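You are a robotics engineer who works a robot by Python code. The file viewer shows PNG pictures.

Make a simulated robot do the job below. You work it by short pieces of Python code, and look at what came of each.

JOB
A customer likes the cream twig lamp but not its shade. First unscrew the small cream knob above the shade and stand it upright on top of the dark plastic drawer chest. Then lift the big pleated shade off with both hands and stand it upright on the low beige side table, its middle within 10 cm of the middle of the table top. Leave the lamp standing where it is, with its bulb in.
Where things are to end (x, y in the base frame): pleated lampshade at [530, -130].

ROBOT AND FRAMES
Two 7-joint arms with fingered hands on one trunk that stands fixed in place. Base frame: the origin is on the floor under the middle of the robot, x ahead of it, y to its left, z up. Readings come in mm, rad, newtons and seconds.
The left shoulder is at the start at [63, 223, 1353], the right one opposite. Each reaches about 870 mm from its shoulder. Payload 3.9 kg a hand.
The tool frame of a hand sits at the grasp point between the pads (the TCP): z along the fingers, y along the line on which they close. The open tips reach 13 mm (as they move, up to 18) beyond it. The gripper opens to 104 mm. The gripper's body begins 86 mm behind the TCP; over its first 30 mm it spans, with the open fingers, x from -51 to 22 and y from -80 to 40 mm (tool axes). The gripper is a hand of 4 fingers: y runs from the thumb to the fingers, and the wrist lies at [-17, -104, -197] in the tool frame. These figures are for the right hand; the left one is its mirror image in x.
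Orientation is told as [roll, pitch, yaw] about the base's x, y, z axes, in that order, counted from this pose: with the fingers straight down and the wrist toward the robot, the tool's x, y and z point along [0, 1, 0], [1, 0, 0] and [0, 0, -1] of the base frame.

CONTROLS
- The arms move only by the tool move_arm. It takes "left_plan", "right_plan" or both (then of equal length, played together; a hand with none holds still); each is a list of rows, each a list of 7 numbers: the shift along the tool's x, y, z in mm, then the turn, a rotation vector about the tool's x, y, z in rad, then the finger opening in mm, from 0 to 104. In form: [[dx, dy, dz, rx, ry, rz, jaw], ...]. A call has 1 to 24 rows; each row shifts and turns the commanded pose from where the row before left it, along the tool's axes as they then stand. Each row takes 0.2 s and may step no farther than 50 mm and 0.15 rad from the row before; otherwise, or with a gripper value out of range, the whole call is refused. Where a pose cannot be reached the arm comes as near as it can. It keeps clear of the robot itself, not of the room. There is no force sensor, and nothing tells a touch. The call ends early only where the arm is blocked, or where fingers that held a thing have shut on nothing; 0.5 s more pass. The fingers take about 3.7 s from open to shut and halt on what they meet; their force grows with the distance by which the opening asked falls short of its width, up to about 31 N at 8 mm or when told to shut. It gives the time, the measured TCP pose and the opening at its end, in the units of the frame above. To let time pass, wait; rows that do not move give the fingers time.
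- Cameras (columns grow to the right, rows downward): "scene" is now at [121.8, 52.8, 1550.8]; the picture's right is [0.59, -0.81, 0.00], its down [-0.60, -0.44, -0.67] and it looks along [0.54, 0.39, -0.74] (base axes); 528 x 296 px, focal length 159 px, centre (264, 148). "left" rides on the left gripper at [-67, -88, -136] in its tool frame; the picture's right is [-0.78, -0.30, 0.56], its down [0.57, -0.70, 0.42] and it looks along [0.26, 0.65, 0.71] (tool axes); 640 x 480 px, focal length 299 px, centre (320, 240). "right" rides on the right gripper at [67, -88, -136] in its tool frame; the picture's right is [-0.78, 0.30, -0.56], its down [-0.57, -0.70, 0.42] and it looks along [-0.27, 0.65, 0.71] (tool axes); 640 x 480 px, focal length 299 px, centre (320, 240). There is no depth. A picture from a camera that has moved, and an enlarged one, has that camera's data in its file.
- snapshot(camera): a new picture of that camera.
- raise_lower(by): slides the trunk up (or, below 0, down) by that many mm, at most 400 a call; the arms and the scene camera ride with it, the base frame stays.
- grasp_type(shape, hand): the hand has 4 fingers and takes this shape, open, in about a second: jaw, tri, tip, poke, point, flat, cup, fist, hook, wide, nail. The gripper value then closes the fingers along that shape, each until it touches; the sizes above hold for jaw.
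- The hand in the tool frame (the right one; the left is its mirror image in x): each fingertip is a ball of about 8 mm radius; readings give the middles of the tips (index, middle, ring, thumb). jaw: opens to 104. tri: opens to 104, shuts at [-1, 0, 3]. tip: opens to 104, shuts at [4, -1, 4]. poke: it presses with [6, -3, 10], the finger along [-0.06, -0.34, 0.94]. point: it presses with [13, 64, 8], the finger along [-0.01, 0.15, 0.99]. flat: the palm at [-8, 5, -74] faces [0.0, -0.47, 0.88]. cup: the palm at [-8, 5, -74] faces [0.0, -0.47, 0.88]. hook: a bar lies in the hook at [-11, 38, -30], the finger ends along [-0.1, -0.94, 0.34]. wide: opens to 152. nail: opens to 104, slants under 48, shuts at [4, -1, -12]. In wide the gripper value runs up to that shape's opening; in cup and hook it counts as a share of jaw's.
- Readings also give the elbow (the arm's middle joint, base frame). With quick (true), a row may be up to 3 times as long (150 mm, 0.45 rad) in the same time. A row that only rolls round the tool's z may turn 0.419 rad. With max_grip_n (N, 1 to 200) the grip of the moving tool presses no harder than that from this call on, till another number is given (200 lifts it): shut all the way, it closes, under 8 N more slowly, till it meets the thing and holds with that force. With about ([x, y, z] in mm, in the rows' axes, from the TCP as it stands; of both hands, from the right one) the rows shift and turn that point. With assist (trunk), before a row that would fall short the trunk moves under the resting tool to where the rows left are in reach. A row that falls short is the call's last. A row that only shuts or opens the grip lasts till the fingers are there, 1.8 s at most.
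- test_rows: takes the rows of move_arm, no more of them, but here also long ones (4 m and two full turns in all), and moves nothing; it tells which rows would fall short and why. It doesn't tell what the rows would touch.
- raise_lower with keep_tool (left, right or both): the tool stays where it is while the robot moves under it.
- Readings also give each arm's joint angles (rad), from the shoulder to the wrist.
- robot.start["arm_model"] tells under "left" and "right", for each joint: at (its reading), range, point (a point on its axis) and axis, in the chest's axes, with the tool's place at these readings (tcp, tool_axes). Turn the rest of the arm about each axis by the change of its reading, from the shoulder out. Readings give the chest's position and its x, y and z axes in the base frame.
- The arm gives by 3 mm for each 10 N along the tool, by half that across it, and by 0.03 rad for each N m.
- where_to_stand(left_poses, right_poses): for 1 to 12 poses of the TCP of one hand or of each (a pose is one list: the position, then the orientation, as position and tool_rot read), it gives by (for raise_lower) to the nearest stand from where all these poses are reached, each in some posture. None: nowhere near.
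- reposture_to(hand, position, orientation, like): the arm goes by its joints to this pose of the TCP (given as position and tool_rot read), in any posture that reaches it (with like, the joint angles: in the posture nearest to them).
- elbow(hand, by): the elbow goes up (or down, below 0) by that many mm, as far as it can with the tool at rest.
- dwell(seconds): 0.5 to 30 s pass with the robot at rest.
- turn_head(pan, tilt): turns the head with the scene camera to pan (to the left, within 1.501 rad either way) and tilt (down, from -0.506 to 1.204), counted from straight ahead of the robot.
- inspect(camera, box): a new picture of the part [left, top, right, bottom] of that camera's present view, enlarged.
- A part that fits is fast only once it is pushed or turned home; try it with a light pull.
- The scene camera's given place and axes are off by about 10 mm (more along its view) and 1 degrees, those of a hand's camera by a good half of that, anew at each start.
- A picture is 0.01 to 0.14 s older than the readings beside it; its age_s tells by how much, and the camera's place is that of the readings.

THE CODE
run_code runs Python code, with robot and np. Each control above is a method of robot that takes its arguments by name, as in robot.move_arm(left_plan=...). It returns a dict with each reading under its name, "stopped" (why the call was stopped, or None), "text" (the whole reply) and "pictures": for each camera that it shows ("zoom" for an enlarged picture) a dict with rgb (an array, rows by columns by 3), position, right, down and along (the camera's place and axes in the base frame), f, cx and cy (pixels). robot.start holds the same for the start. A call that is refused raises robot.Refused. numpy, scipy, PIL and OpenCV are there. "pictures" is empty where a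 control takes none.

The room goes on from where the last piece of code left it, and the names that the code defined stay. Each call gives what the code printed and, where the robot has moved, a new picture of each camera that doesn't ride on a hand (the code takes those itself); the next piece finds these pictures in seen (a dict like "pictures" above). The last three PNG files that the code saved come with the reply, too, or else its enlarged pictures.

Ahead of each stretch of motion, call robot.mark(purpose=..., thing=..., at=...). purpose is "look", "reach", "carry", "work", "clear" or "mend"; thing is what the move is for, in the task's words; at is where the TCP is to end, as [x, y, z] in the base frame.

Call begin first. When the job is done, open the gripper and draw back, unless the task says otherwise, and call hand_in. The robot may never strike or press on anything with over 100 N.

Request:
begin()

```text
The code runs in /workdir/runs/start0.
t: 0.0
left_position: [336.9, 414.4, 1523.9]
left_tool_rot: [0.0, 0.0, 0.0]
left_grip_width: 103.7
left_shape: jaw
left_fingertips: [[-11.4, 58.6, 2.7], [10.5, 58.8, 4.1], [35.7, 60.0, -0.4], [0.2, -60.1, 0.9]]
left_joint angles: [-0.374, 1.71, 1.484, 1.932, 1.901, -1.944, 0.504]
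left_elbow: [61.7, 506.5, 1423.3]
right_position: [555.4, -24.9, 1614.1]
right_tool_rot: [-0.001, 0.0, 0.0]
right_grip_width: 103.7
right_shape: jaw
right_fingertips: [[12.1, 59.5, 3.5], [-10.0, 59.9, 4.1], [-34.8, 58.6, 0.0], [-0.3, -60.0, 0.5]]
right_joint angles: [2.374, 0.801, -1.36, 1.211, 1.766, -1.709, 0.949]
right_elbow: [263.7, -262.0, 1608.2]
trunk travel left (down, up): [-804.0, 136.0]
chest position: [-0.5, 1.6, 1350.7]
chest axes: [[1.0, -0.0002, -0.0002], [0.0002, 1.0, -0.0002], [0.0002, 0.0002, 1.0]]
head pan, tilt: [0.634, 0.84]
at 0 s; pictures: scene
```

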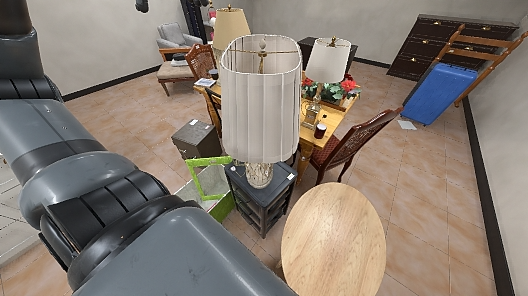

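```python
import json
from PIL import Image
print(robot.start.keys())
print(json.dumps(robot.start['arm_model'], default=lambda o: np.array(o).tolist()))
s=robot.start['pictures']['scene']
print({k:v for k,v in s.items() if k!='rgb'})
def save(p,name,scale=1):
    im=Image.fromarray(np.array(p['rgb']).astype(np.uint8))
    if scale!=1: im=im.resize((int(im.width*scale),int(im.height*scale)),Image.LANCZOS)
    im.save(name)
save(s,'scene0.png',3)
L=robot.snapshot(camera='left')['pictures']['left']; R=robot.snapshot(camera='right')['pictures']['right']
save(L,'l0.png');save(R,'r0.png')
for p in (L,R): print({k:v for k,v in p.items() if k!='rgb'})
```

```text
dict_keys(['stopped', 'text', 't', 'left_position', 'left_tool_rot', 'left_grip_width', 'left_shape', 'left_fingertips', 'left_joint angles', 'left_elbow', 'right_position', 'right_tool_rot', 'right_grip_width', 'right_shape', 'right_fingertips', 'right_joint angles', 'right_elbow', 'trunk travel left (down, up)', 'chest position', 'chest axes', 'head pan, tilt', 'pictures', 'arm_model'])
{"left": {"at": [-0.37263, 1.71077, 1.4837, 1.93295, 1.90101, -1.94482, 0.50457], "range": [[-1.15192, 2.96706], [-0.40143, 2.56563], [-2.56563, 2.56563], [0.03491, 2.51327], [-2.86234, 2.86234], [-2.00713, 2.00713], [-3.00197, 3.00197]], "point": [[69.8, 153.3, 0.1], [62.3, 222.4, 1.5], [57.3, 308.0, 14.5], [58.6, 504.5, 71.4], [108.6, 481.6, 170.2], [232.3, 430.6, 369.2], [265.4, 430.7, 325.2]], "axis": [[0.0, -0.9553, -0.2957], [0.9314, 0.1077, -0.3477], [0.0581, -0.987, -0.1501], [0.8966, 0.1176, -0.4269], [-0.4311, 0.4522, -0.7808], [-0.3865, -0.8745, -0.2931], [-0.6015, -0.0019, 0.7988]], "slides": [false, false, false, false, false, false, false], "tcp": [336.7, 414.3, 172.6], "tool_axes": [[0.0004, 1.0, 0.0026], [1.0, -0.0004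, -0.0003], [-0.0003, 0.0026, -1.0]]}, "right": {"at": [2.374, 0.80146, -1.35961, 1.21143, 1.76627, -1.70885, 0.94894], "range": [[-1.15192, 2.96706], [-0.40143, 2.56563], [-2.56563, 2.56563], [0.03491, 2.51327], [-2.86234, 2.86234], [-2.00713, 2.00713], [-3.00197, 3.00197]], "point": [[69.8, -153.8, 0.1], [84.1, -212.8, 33.8], [136.9, -236.5, 98.4], [265.3, -263.1, 255.4], [321.7, -193.0, 323.9], [449.3, -42.4, 460.1], [482.5, -42.4, 416.2]], "axis": [[0.0, -0.9554, 0.2954], [0.7197, -0.2051, -0.6633], [0.6088, -0.2728, 0.745], [-0.7737, 0.0035, 0.6335], [0.3783, 0.8047, 0.4576], [0.6488, -0.5831, 0.4889], [0.6019, 0.0001, -0.7986]], "slides": [false, false, false, false, false, false, false], "tcp": [553.8, -25.6, 263.6], "tool_axes": [[0.0004, 1.0, 0.0004], [1.0, -0.0004, 0.0001], [0.0001, 0.0005, -1.0]]}}
{'position': array([ 121.8,   52.8, 1550.8]), 'right': array([ 0.5912, -0.8065,  0.    ]), 'down': array([-0.6004, -0.4401, -0.6677]), 'along': array([ 0.5385,  0.3947, -0.7444]), 'f': 158.7, 'cx': 264.0, 'cy': 148.0, 'age_s': 0.025}
{'position': array([ 248.7,  346.6, 1657.6]), 'right': array([-0.297 , -0.7735, -0.56  ]), 'down': array([-0.7009,  0.5748, -0.4222]), 'along': array([ 0.6485,  0.2671, -0.7128]), 'f': 299.1, 'cx': 320.0, 'cy': 240.0, 'age_s': 0.055}
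{'position': array([ 465.6,   41.9, 1752.2]), 'right': array([ 0.2963, -0.7749,  0.5583]), 'down': array([-0.7015, -0.5733, -0.4233]), 'along': array([ 0.6481, -0.2663, -0.7135]), 'f': 299.1, 'cx': 320.0, 'cy': 240.0, 'age_s': 0.026}
at 0 s; pictures: scene0.png, l0.png, r0.png
```

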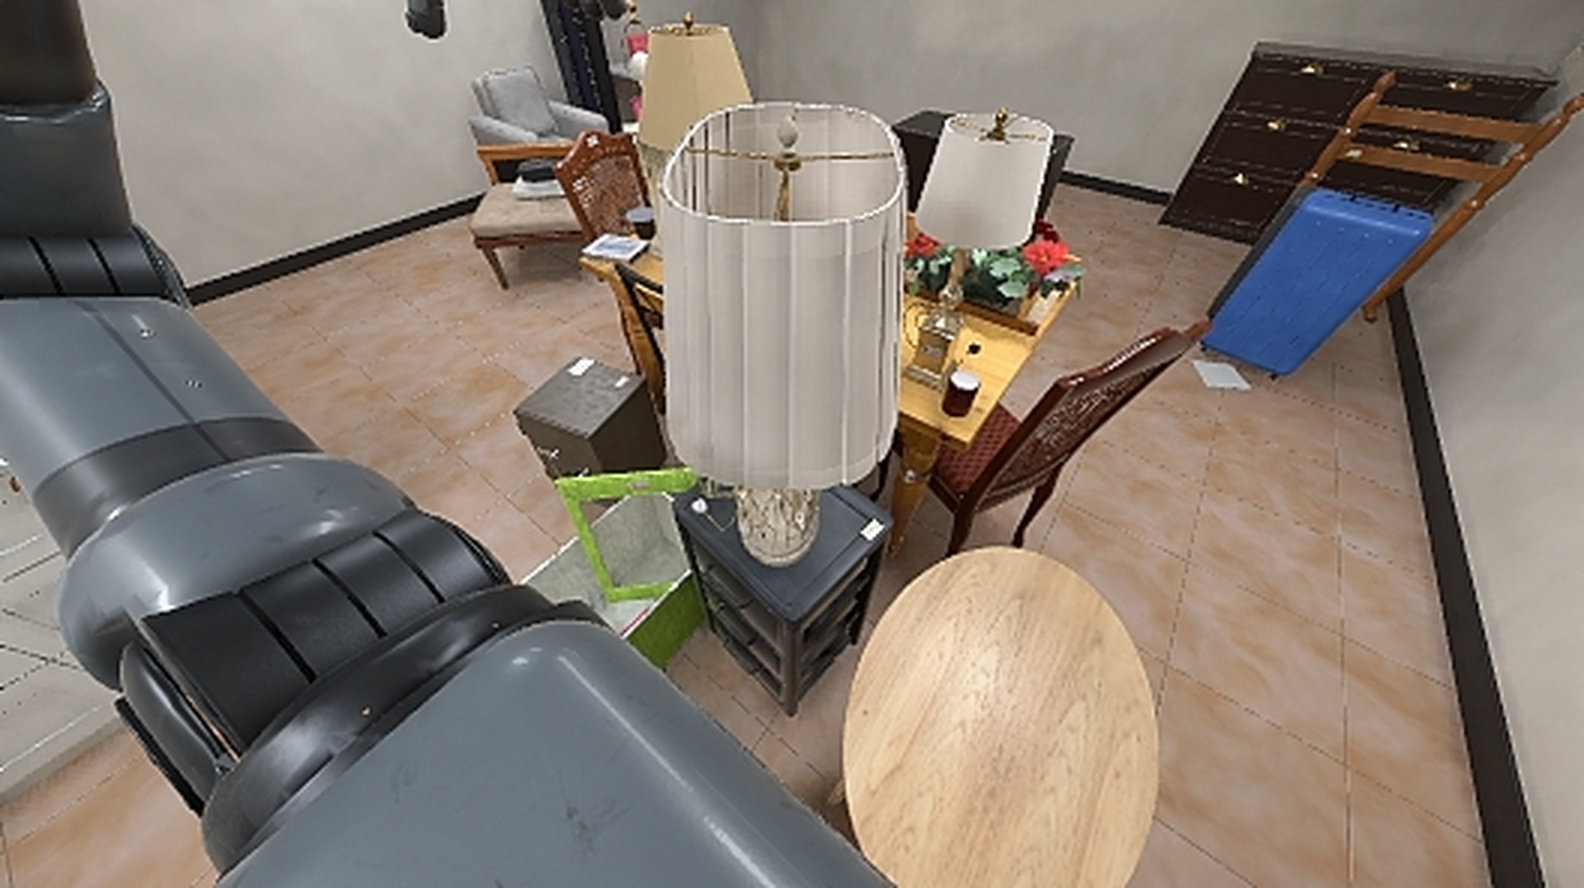

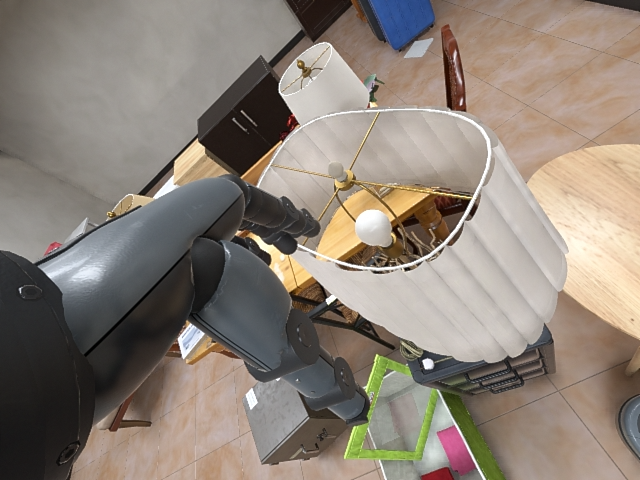

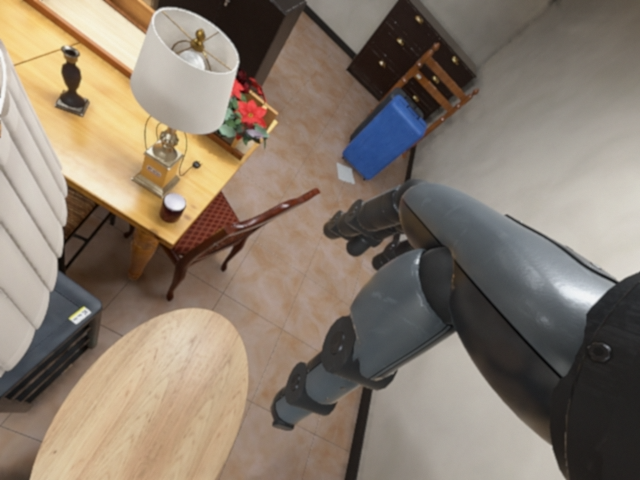

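```python
S=s
z1=robot.inspect(camera='scene',box=[219,20,309,90])['pictures']['zoom']
z2=robot.inspect(camera='left',box=[290,145,400,230])['pictures']['zoom']
z3=robot.inspect(camera='scene',box=[210,145,320,245])['pictures']['zoom']
for i,z in enumerate((z1,z2,z3)):
    save(z,f'z{i}.png'); print(z['rgb'].shape,{k:v for k,v in z.items() if k!='rgb'})
```

```text
(296, 528, 3) {'position': array([ 121.8,   52.8, 1550.8]), 'right': array([ 0.5912, -0.8065,  0.    ]), 'down': array([-0.6004, -0.4401, -0.6677]), 'along': array([ 0.5385,  0.3947, -0.7444]), 'f': 671.1, 'cx': 264.0, 'cy': 541.3, 'age_s': 0.025}
(480, 640, 3) {'position': array([ 248.7,  346.6, 1657.6]), 'right': array([-0.297 , -0.7735, -0.56  ]), 'down': array([-0.7009,  0.5748, -0.4222]), 'along': array([ 0.6485,  0.2671, -0.7128]), 'f': 1689.2, 'cx': 178.8, 'cy': 536.5, 'age_s': 0.055}
(296, 528, 3) {'position': array([ 121.8,   52.8, 1550.8]), 'right': array([ 0.5912, -0.8065,  0.    ]), 'down': array([-0.6004, -0.4401, -0.6677]), 'along': array([ 0.5385,  0.3947, -0.7444]), 'f': 469.8, 'cx': 261.0, 'cy': 8.9, 'age_s': 0.025}
at 0 s; pictures: z0.png, z1.png, z2.png
```

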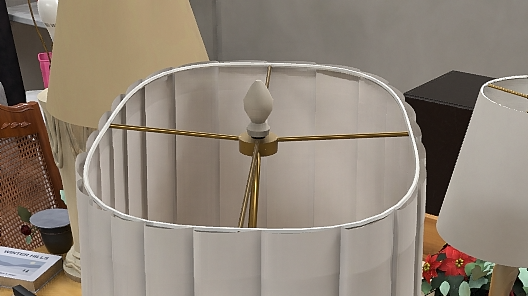

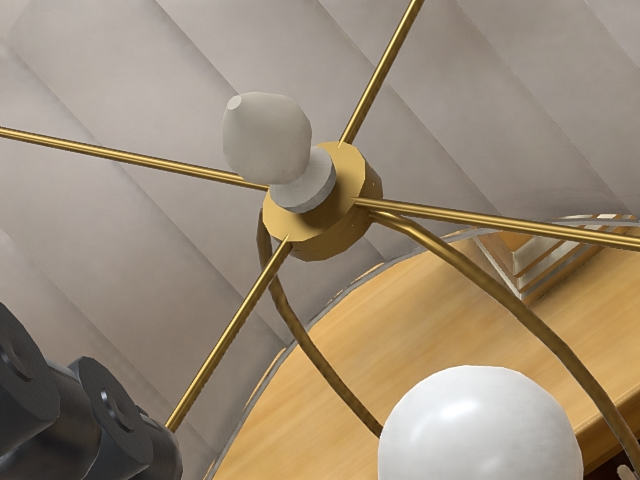

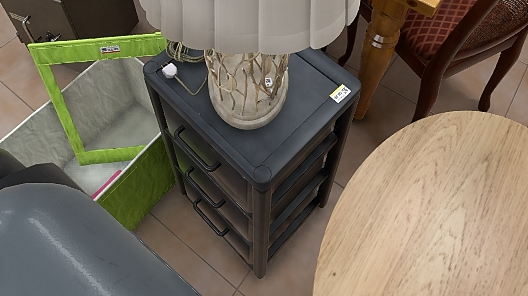

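```python
def ray(p,u,v):
    d=np.array(p['along'])+np.array(p['right'])*(u-p['cx'])/p['f']+np.array(p['down'])*(v-p['cy'])/p['f']
    return np.array(p['position'],float), d/np.linalg.norm(d)
def tri(*obs):
    A=np.zeros((3,3));b=np.zeros(3);rs=[ray(*o) for o in obs]
    for o,d in rs:
        M=np.eye(3)-np.outer(d,d);A+=M;b+=M@o
    X=np.linalg.solve(A,b)
    return X.round(1),[round(float(np.linalg.norm(np.cross(X-o,d))),1) for o,d in rs]
def onz(p,u,v,z):
    o,d=ray(p,u,v);return o+d*(z-o[2])/d[2]
def proj(p,X):
    d=np.array(X,float)-p['position'];z=d@p['along']
    return np.stack([p['cx']+p['f']*(d@p['right'])/z,p['cy']+p['f']*(d@p['down'])/z],-1)
np.set_printoptions(suppress=True,precision=3,linewidth=150)
print('tip',tri((z1,258,81),(z2,234,102)))
z4=robot.inspect(camera='scene',box=[240,34,288,61])['pictures']['zoom']
print({k:v for k,v in z4.items() if k!='rgb'})
save(z4,'z0.png',3)
z5=robot.inspect(camera='left',box=[390,300,570,420])['pictures']['zoom']
save(z5,'z1.png',2)
z6=robot.inspect(camera='right',box=[0,250,200,420])['pictures']['zoom']
save(z6,'z2.png',2)
```

```text
tip (array([ 565.6,  383.1, 1416.5]), [0.2, 0.2])
{'position': array([ 121.8,   52.8, 1550.8]), 'right': array([ 0.591, -0.806,  0.   ]), 'down': array([-0.6  , -0.44 , -0.668]), 'along': array([ 0.538,  0.395, -0.744]), 'f': 1739.9, 'cx': 264.0, 'cy': 1249.8, 'age_s': 0.025}
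at 0 s; pictures: z0.png, z1.png, z2.png
```

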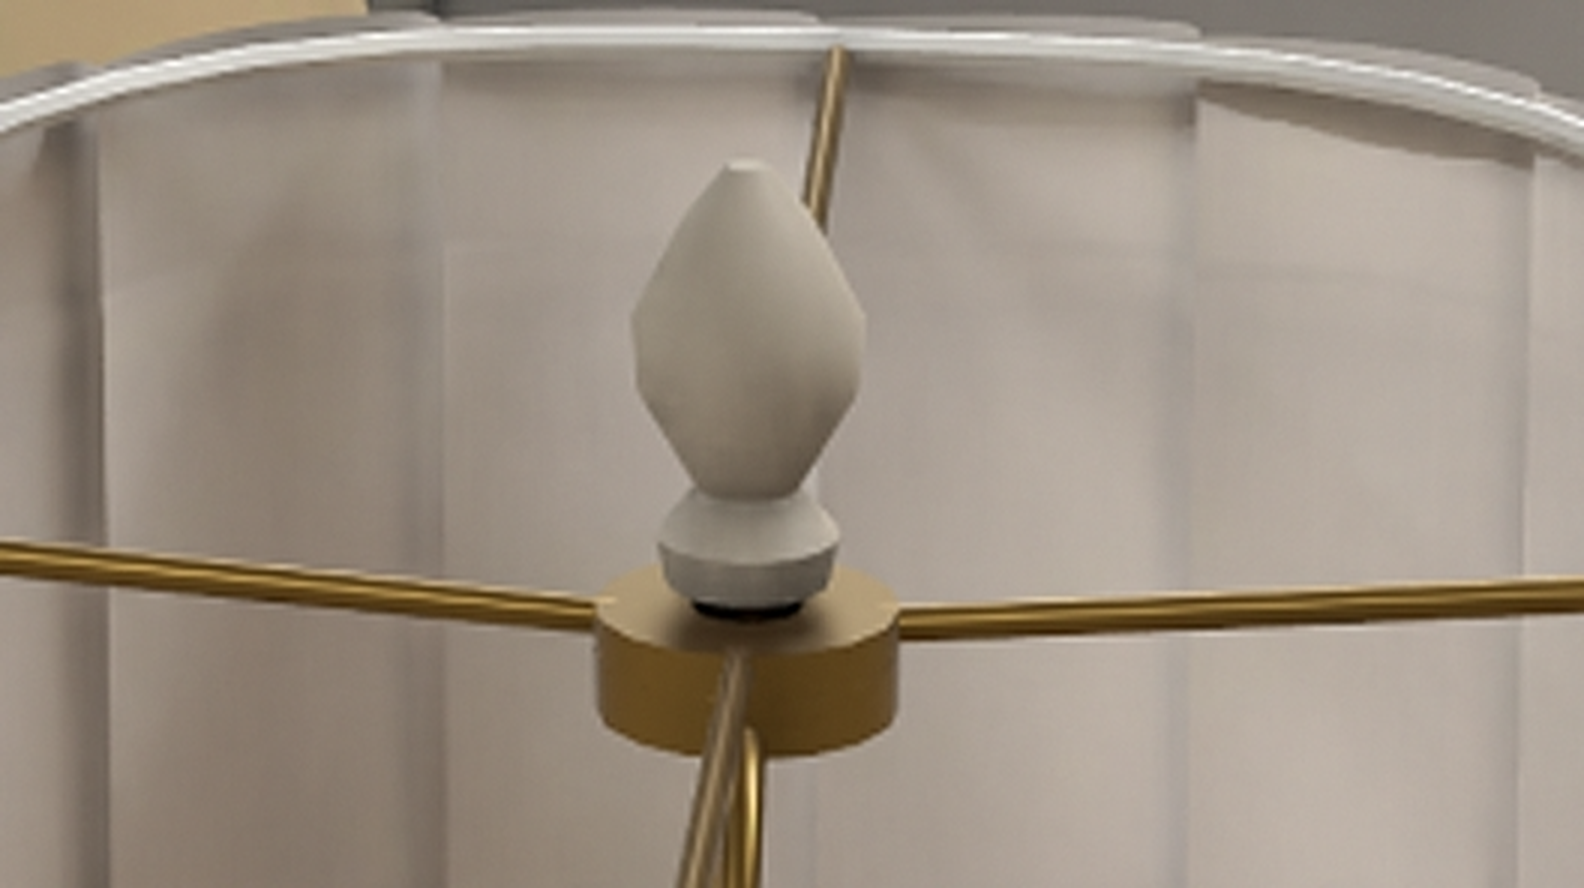

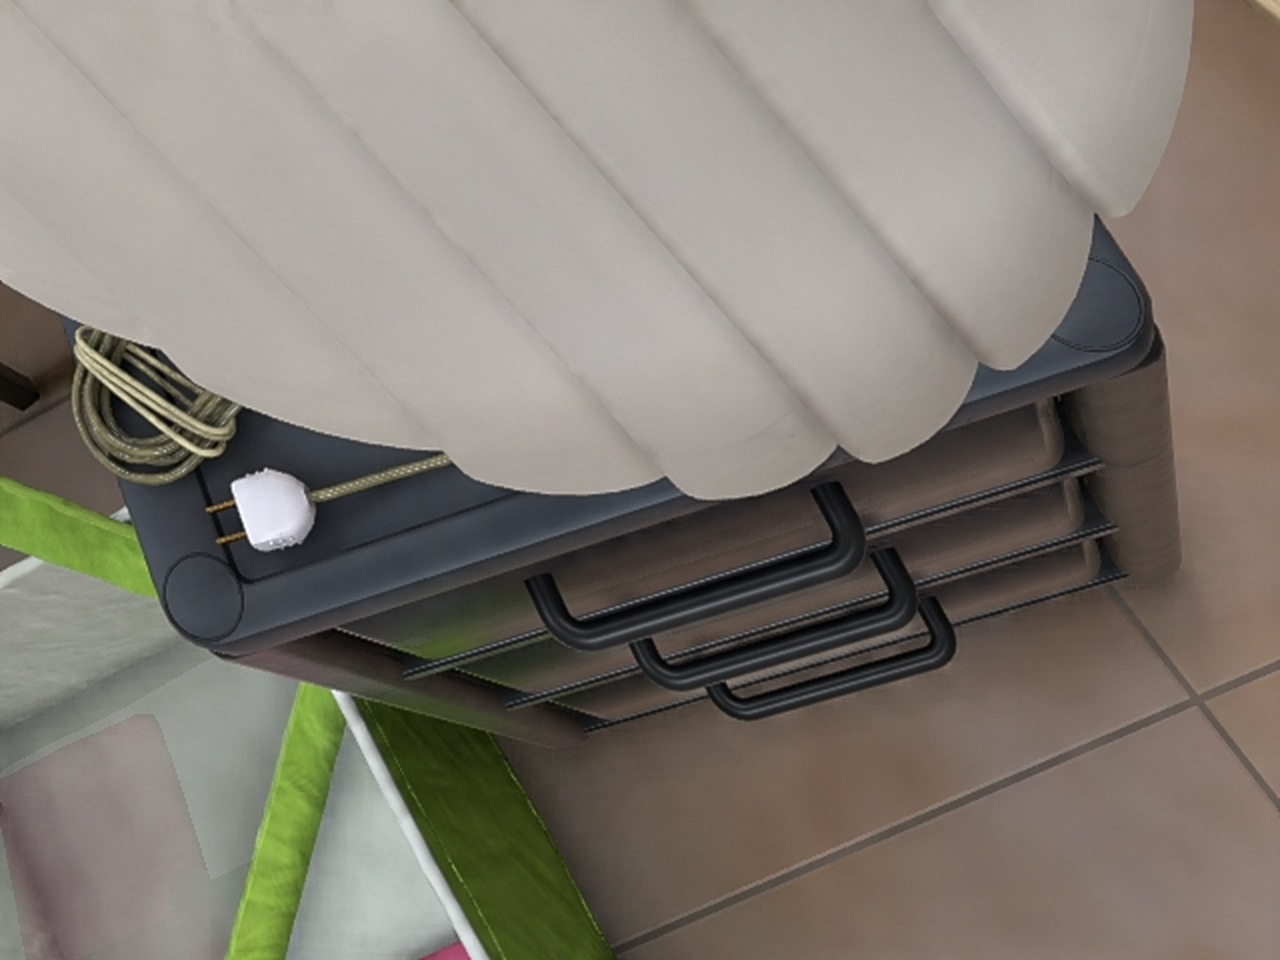

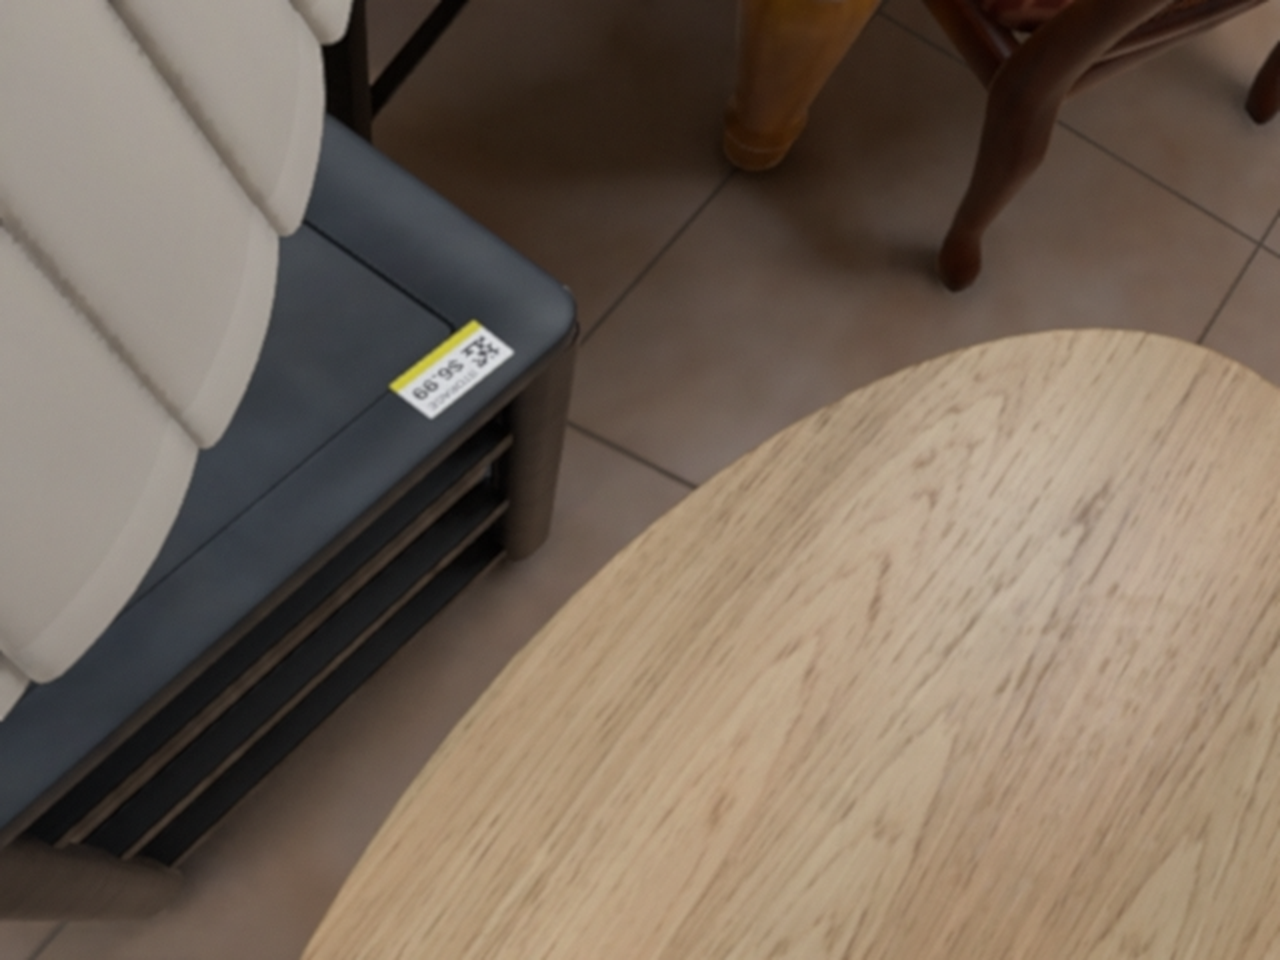

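```python
z7=robot.inspect(camera='scene',box=[218,155,308,215])['pictures']['zoom']
save(z7,'z0.png',3)
z8=robot.inspect(camera='left',box=[245,95,580,370])['pictures']['zoom']
save(z8,'z1.png',2)
z9=robot.inspect(camera='scene',box=[200,25,330,175])['pictures']['zoom']
save(z9,'z2.png',3)
```

```text
at 0 s; pictures: z0.png, z1.png, z2.png
```

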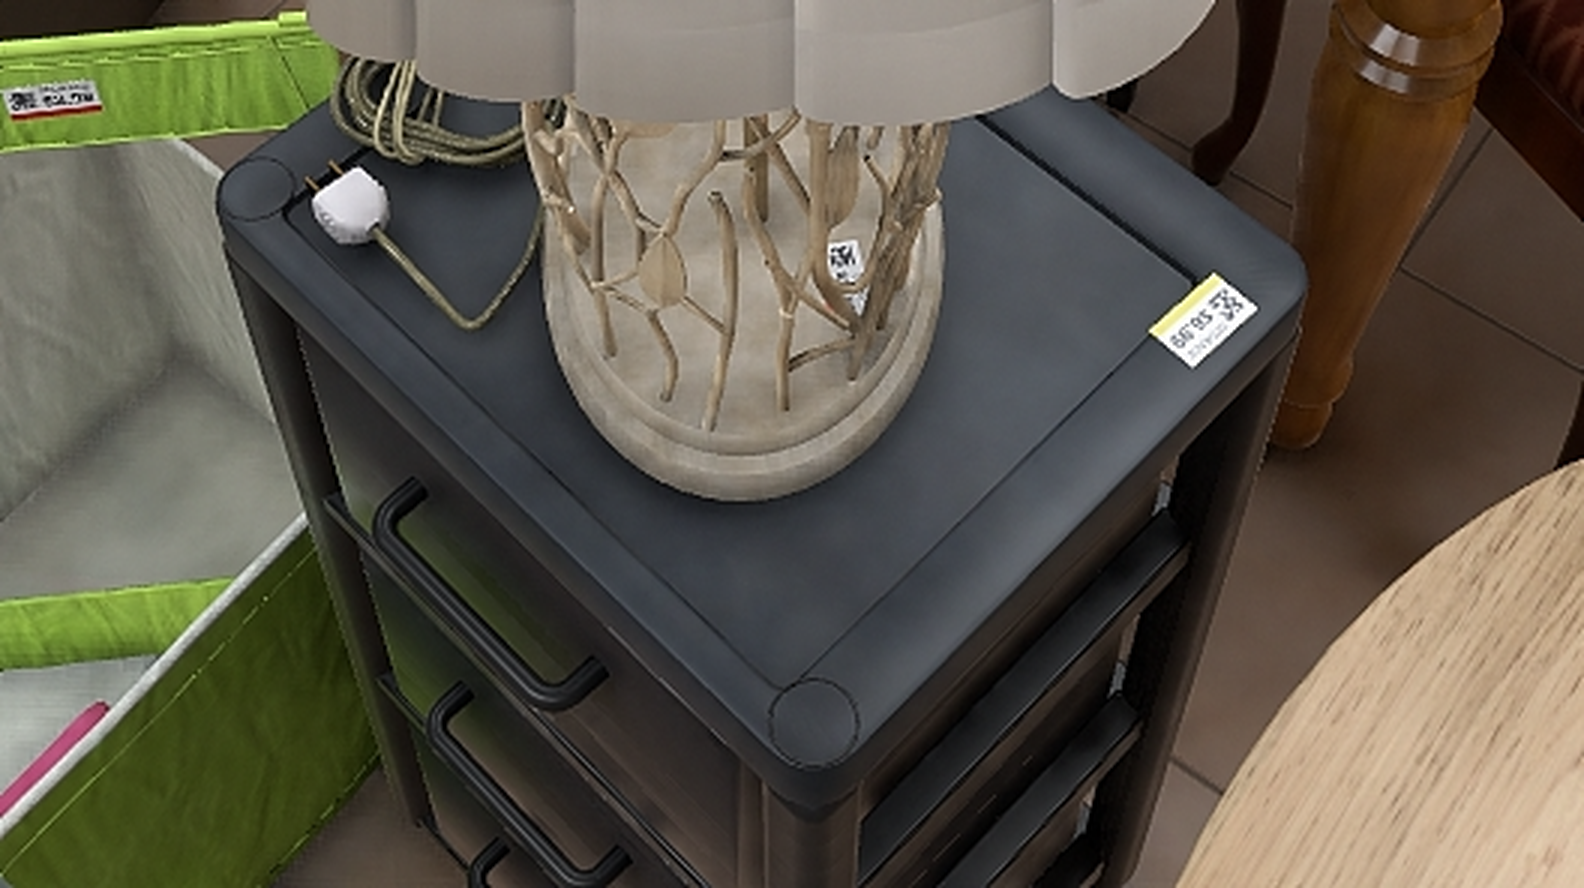

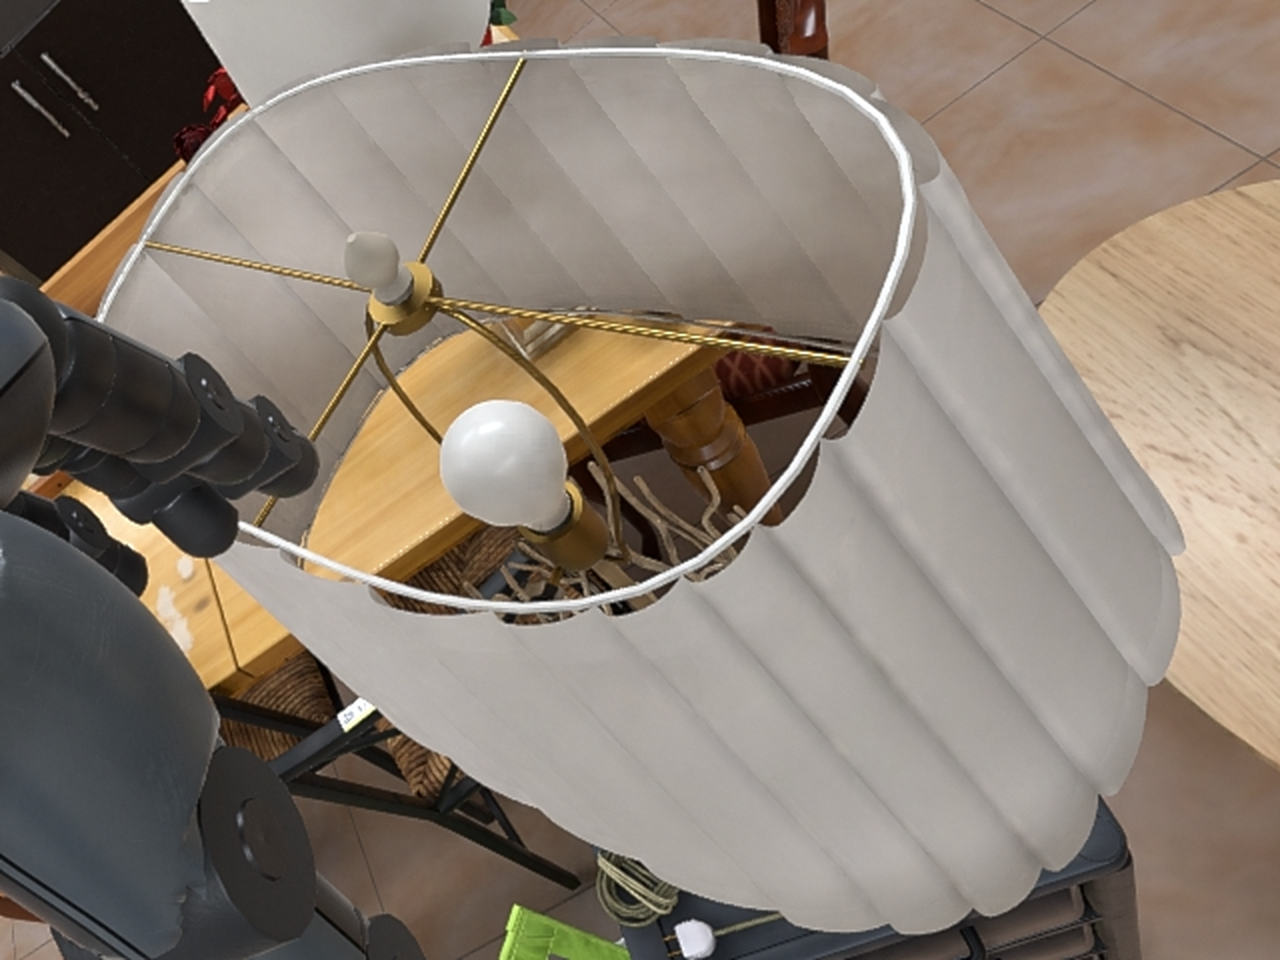

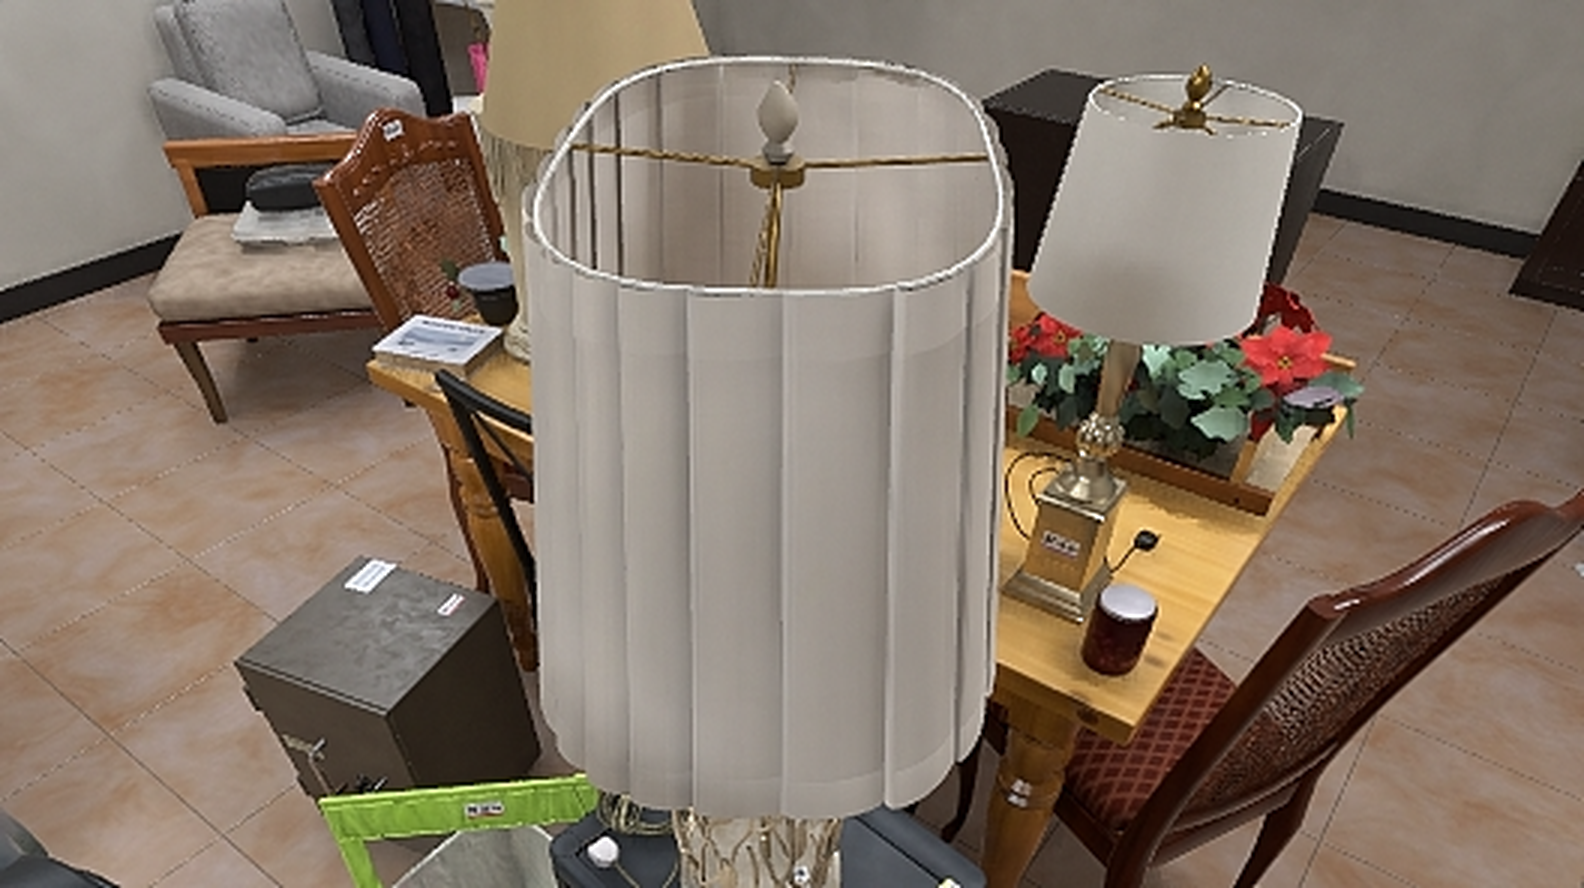

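```python
def o(p,u,v,s): return (p,u/s,v/s)
print('tip',tri(o(z4,742,164,3),(z2,234,102)))
print('hub top',tri(o(z4,747,609,3),(z2,314,193)))
print('spoke right',tri((z1,409,134),o(z8,523,58,2)))
print('spoke left',tri((z1,110,125),o(z8,258,527,2)))
print('spoke far',tri(o(z4,839,48,3),o(z8,146,244,2)))
print('chest near circle',tri(o(z7,813,724,3),o(z5,1092,303,2)))
print('chest left circle',tri(o(z7,258,187,3),o(z5,203,596,2)))
print('plug',tri(o(z7,350,203,3),o(z5,272,510,2)))
print('tag',tri(o(z7,1149,331,3),o(z6,390,385,2)),tri(o(z7,1214,273,3),o(z6,475,320,2)),tri(o(z7,1257,311,3),o(z6,514,352,2)),tri(o(z7,1193,366,3),o(z6,431,417,2)))
print('floor near leg', onz(z3,260,277,0), onz(z5,1160/2,575/2,0))
# top rim
for zt in (1365,1375):
  print(zt)
  print([onz(z8,u/2,v/2,zt)[:2].round() for u,v in [(523,52),(700,56),(800,72),(880,122),(910,190),(893,280),(858,360),(800,465),(700,558),(600,598),(500,607),(380,582),(258,532),(140,244),(200,160),(300,88),(400,62)]])
  print([onz(z1,u,v,zt)[:2].round() for u,v in [(411,134),(418,170),(405,200),(340,227),(245,231),(150,223),(100,203),(85,170),(108,125),(140,85),(200,65),(269,63),(340,68),(390,90)]])
```

```text
tip (array([ 565.,  383., 1417.]), [0.2, 0.2])
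hub top (array([ 564.8,  382.9, 1381. ]), [0.1, 0.1])
spoke right (array([ 625.6,  290.8, 1385.4]), [0.5, 0.5])
spoke left (array([ 503.2,  472.4, 1388.3]), [0.1, 0.1])
spoke far (array([ 710.6,  478.1, 1385.8]), [0.6, 0.6])
chest near circle (array([398.2, 252.4, 727.2]), [0.2, 0.2])
chest left circle (array([447.1, 581.2, 724.6]), [0.5, 0.5])
plug (array([460.2, 537.5, 735.1]), [0.2, 0.2])
tag (array([647.3, 246.1, 662.8]), [6.9, 6.9]) (array([690.7, 238.4, 661.7]), [6.8, 6.8]) (array([686.6, 214.2, 658.7]), [6.6, 6.6]) (array([642.8, 221.6, 664.1]), [7.0, 7.0])
floor near leg [389.967 252.969   0.   ] [378.201 248.104   0.   ]
1365
[array([658., 285.]), array([583., 241.]), array([544., 225.]), array([503., 224.]), array([473., 234.]), array([449., 257.]), array([432., 280.]), array([414., 312.]), array([406., 350.]), array([413., 382.]), array([430., 411.]), array([467., 445.]), array([523., 484.]), array([749., 492.]), array([773., 440.]), array([760., 374.]), array([716., 327.])]
[array([687., 319.]), array([620., 277.]), array([566., 259.]), array([503., 272.]), array([463., 318.]), array([436., 374.]), array([439., 423.]), array([475., 476.]), array([557., 534.]), array([658., 592.]), array([746., 591.]), array([794., 539.]), array([821., 470.]), array([784., 392.])]
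1375
[array([644., 287.]), array([572., 245.]), array([534., 230.]), array([494., 228.]), array([465., 238.]), array([442., 260.]), array([426., 282.]), array([408., 313.]), array([401., 350.]), array([407., 380.]), array([424., 409.]), array([459., 442.]), array([513., 479.]), array([732., 487.]), array([755., 437.]), array([742., 373.]), array([700., 328.])]
[array([657., 304.]), array([594., 265.]), array([542., 248.]), array([483., 260.]), array([444., 303.]), array([419., 357.]), array([422., 404.]), array([456., 453.]), array([534., 508.]), array([629., 563.]), array([712., 562.]), array([757., 513.]), array([783., 447.]), array([749., 374.])]
at 0 s; pictures: none, as the robot has not moved
```

```python
K=np.array([565.,383.])
def onaxis(p,u,v,K=K):
    o_,d=ray(p,u,v); n=np.r_[K-o_[:2],0]; n/=np.linalg.norm(n)
    t=((np.r_[K,0]-o_)@n)/(d@n); return o_+t*d
for (u1,u2,v) in [(724,762,164),(631,866,320),(637,860,385),(696,806,485),(657,840,540),(663,833,580),(692,804,600),(594,900,609),(599,897,712)]:
    a=onaxis(z4,u1/3,v/3);b=onaxis(z4,u2/3,v/3);print(v,round(a[2],1),round(np.linalg.norm(a-b),1))
print('bulb',onaxis(z8,503/2,462/2),'harp',)
zt=1387
top=np.array([onz(z8,u/2,v/2,zt)[:2] for u,v in [(523,52),(700,56),(800,72),(880,122),(910,190),(893,280),(858,360),(800,465),(700,558),(600,598),(500,607),(380,582),(258,532),(140,244),(200,160),(300,88),(400,62)]])
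ang=np.arctan2(478.1-383,710.6-565);print(np.degrees(ang))
Rm=np.array([[np.cos(ang),np.sin(ang)],[-np.sin(ang),np.cos(ang)]])
print(((top-K)@Rm.T).round())
for zb in (1040,1060,1080,1100,1120):
    a=np.array([onz(z8,u/2,v/2,zb)[:2] for u,v in [(1184,550),(1160,684),(1110,793),(1050,870),(990,915),(910,933),(830,930),(700,895),(600,845),(700,318),(560,310),(440,345),(360,430),(305,540)]])
    b=np.array([onz(z9,u/3,v/3,zb)[:2] for u,v in [(560,755),(630,795),(700,812),(790,817),(890,808),(958,762),(990,700)]])
    c=np.array([onz(z6,u/2,v/2,zb)[:2] for u,v in [(45,682),(210,447),(290,236),(338,43)]])
    print(zb);print(((a-K)@Rm.T).round().tolist());print(((b-K)@Rm.T).round().tolist());print(((c-K)@Rm.T).round().tolist())
```

```text
164 1416.9 3.4
320 1404.8 21.5
385 1399.6 20.6
485 1391.4 10.3
540 1386.9 17.2
580 1383.5 16.1
600 1381.8 10.6
609 1381.1 29.0
712 1372.2 28.7
bulb [ 563.113  399.393 1257.997] harp
33.15093654967425
[[   1. -113.]
 [ -79. -108.]
 [-118. -100.]
 [-150.  -81.]
 [-168.  -58.]
 [-175.  -28.]
 [-176.   -2.]
 [-174.   32.]
 [-161.   66.]
 [-140.   87.]
 [-112.  100.]
 [ -66.  109.]
 [  -3.  110.]
 [ 176.    2.]
 [ 169.  -50.]
 [ 125.  -95.]
 [  67. -109.]]
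1040
[[-223.0, -115.0], [-235.0, -45.0], [-233.0, 13.0], [-224.0, 59.0], [-210.0, 90.0], [-184.0, 115.0], [-152.0, 133.0], [-89.0, 150.0], [-27.0, 154.0], [76.0, -198.0], [187.0, -186.0], [280.0, -136.0], [312.0, -45.0], [305.0, 59.0]]
[[-129.0, 150.0], [-162.0, 94.0], [-173.0, 45.0], [-174.0, -16.0], [-163.0, -84.0], [-120.0, -133.0], [-58.0, -161.0]]
[[-180.0, -122.0], [-116.0, -148.0], [-49.0, -157.0], [19.0, -160.0]]
1060
[[-225.0, -106.0], [-236.0, -39.0], [-235.0, 18.0], [-226.0, 61.0], [-213.0, 92.0], [-187.0, 116.0], [-157.0, 133.0], [-95.0, 150.0], [-35.0, 153.0], [64.0, -187.0], [172.0, -175.0], [261.0, -127.0], [293.0, -39.0], [286.0, 62.0]]
[[-145.0, 143.0], [-177.0, 89.0], [-188.0, 41.0], [-189.0, -17.0], [-178.0, -82.0], [-137.0, -129.0], [-77.0, -156.0]]
[[-183.0, -125.0], [-121.0, -150.0], [-55.0, -159.0], [11.0, -162.0]]
1080
[[-227.0, -98.0], [-238.0, -33.0], [-237.0, 22.0], [-228.0, 64.0], [-215.0, 93.0], [-191.0, 117.0], [-161.0, 133.0], [-101.0, 149.0], [-43.0, 153.0], [53.0, -176.0], [157.0, -165.0], [243.0, -118.0], [273.0, -33.0], [267.0, 64.0]]
[[-162.0, 135.0], [-192.0, 84.0], [-203.0, 38.0], [-204.0, -18.0], [-193.0, -80.0], [-154.0, -125.0], [-96.0, -151.0]]
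[[-185.0, -129.0], [-125.0, -152.0], [-62.0, -161.0], [3.0, -164.0]]
1100
[[-229.0, -90.0], [-239.0, -27.0], [-238.0, 26.0], [-230.0, 67.0], [-217.0, 95.0], [-194.0, 118.0], [-165.0, 134.0], [-108.0, 149.0], [-52.0, 153.0], [41.0, -165.0], [142.0, -154.0], [225.0, -109.0], [254.0, -27.0], [248.0, 67.0]]
[[-178.0, 128.0], [-207.0, 79.0], [-218.0, 35.0], [-219.0, -19.0], [-209.0, -78.0], [-170.0, -121.0], [-116.0, -146.0]]
[[-188.0, -132.0], [-129.0, -155.0], [-68.0, -163.0], [-5.0, -166.0]]
1120
[[-231.0, -81.0], [-241.0, -21.0], [-240.0, 30.0], [-232.0, 69.0], [-220.0, 97.0], [-197.0, 119.0], [-170.0, 134.0], [-114.0, 149.0], [-60.0, 152.0], [29.0, -154.0], [126.0, -144.0], [206.0, -100.0], [235.0, -21.0], [229.0, 70.0]]
[[-195.0, 121.0], [-223.0, 74.0], [-233.0, 32.0], [-233.0, -19.0], [-224.0, -76.0], [-187.0, -117.0], [-135.0, -141.0]]
[[-190.0, -135.0], [-134.0, -157.0], [-74.0, -165.0], [-13.0, -168.0]]
at 0 s; pictures: none, as the robot has not moved
```

```python
import cv2,time
from scipy.spatial.transform import Rotation as Rot
from scipy.optimize import least_squares
R0=np.array([[0,1,0],[1,0,0],[0,0,-1.]]).T
def Rof(rpy): return Rot.from_euler('xyz',rpy).as_matrix()@R0
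def rpyof(Rm_): return Rot.from_matrix(Rm_@R0.T).as_euler('xyz')
def hires(cam,n=3):
    base=robot.snapshot(camera=cam); p=base['pictures'][cam]
    H,W=p['rgb'].shape[:2]
    out=np.zeros((H*n,W*n,3),np.uint8)
    for i in range(n):
        for j in range(n):
            box=[int(np.floor(W*j/n)),int(np.floor(H*i/n)),int(np.ceil(W*(j+1)/n)),int(np.ceil(H*(i+1)/n))]
            z=robot.inspect(camera=cam,box=box)['pictures']['zoom']
            k=p['f']*n/z['f']
            M=np.array([[k,0,p['cx']*n-k*z['cx']+0.5*k-0.5],[0,k,p['cy']*n-k*z['cy']+0.5*k-0.5]])
            w=cv2.warpAffine(np.array(z['rgb'],np.uint8),M,(W*n,H*n),flags=cv2.INTER_CUBIC,borderMode=cv2.BORDER_REPLICATE)
            out[H*i:H*(i+1),W*j:W*(j+1)]=w[H*i:H*(i+1),W*j:W*(j+1)]
    q=dict(p);q.update(rgb=out,f=p['f']*n,cx=p['cx']*n,cy=p['cy']*n,cam=cam)
    q['read']={k:v for k,v in base.items() if k not in('pictures',)}
    return q
t0=time.time()
HS0=hires('scene');HL0=hires('left');HR0=hires('right')
print(time.time()-t0, HL0['read'].keys())
def ortho(p,z,x0,x1,y0,y1,res):
    xs=np.arange(x1,x0,-res);ys=np.arange(y1,y0,-res)
    Y,X=np.meshgrid(ys,xs);P=np.stack([X,Y,np.full_like(X,z,dtype=float)],-1)
    uv=proj(p,P)-0.5
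    return cv2.remap(p['rgb'],uv[...,0].astype(np.float32),uv[...,1].astype(np.float32),cv2.INTER_LINEAR)
save(HS0,'z0.png');save(HL0,'z1.png');save(HR0,'z2.png')
```

```text
21.702447414398193 dict_keys(['stopped', 'text', 'taken'])
at 0 s; pictures: z0.png, z1.png, z2.png
```

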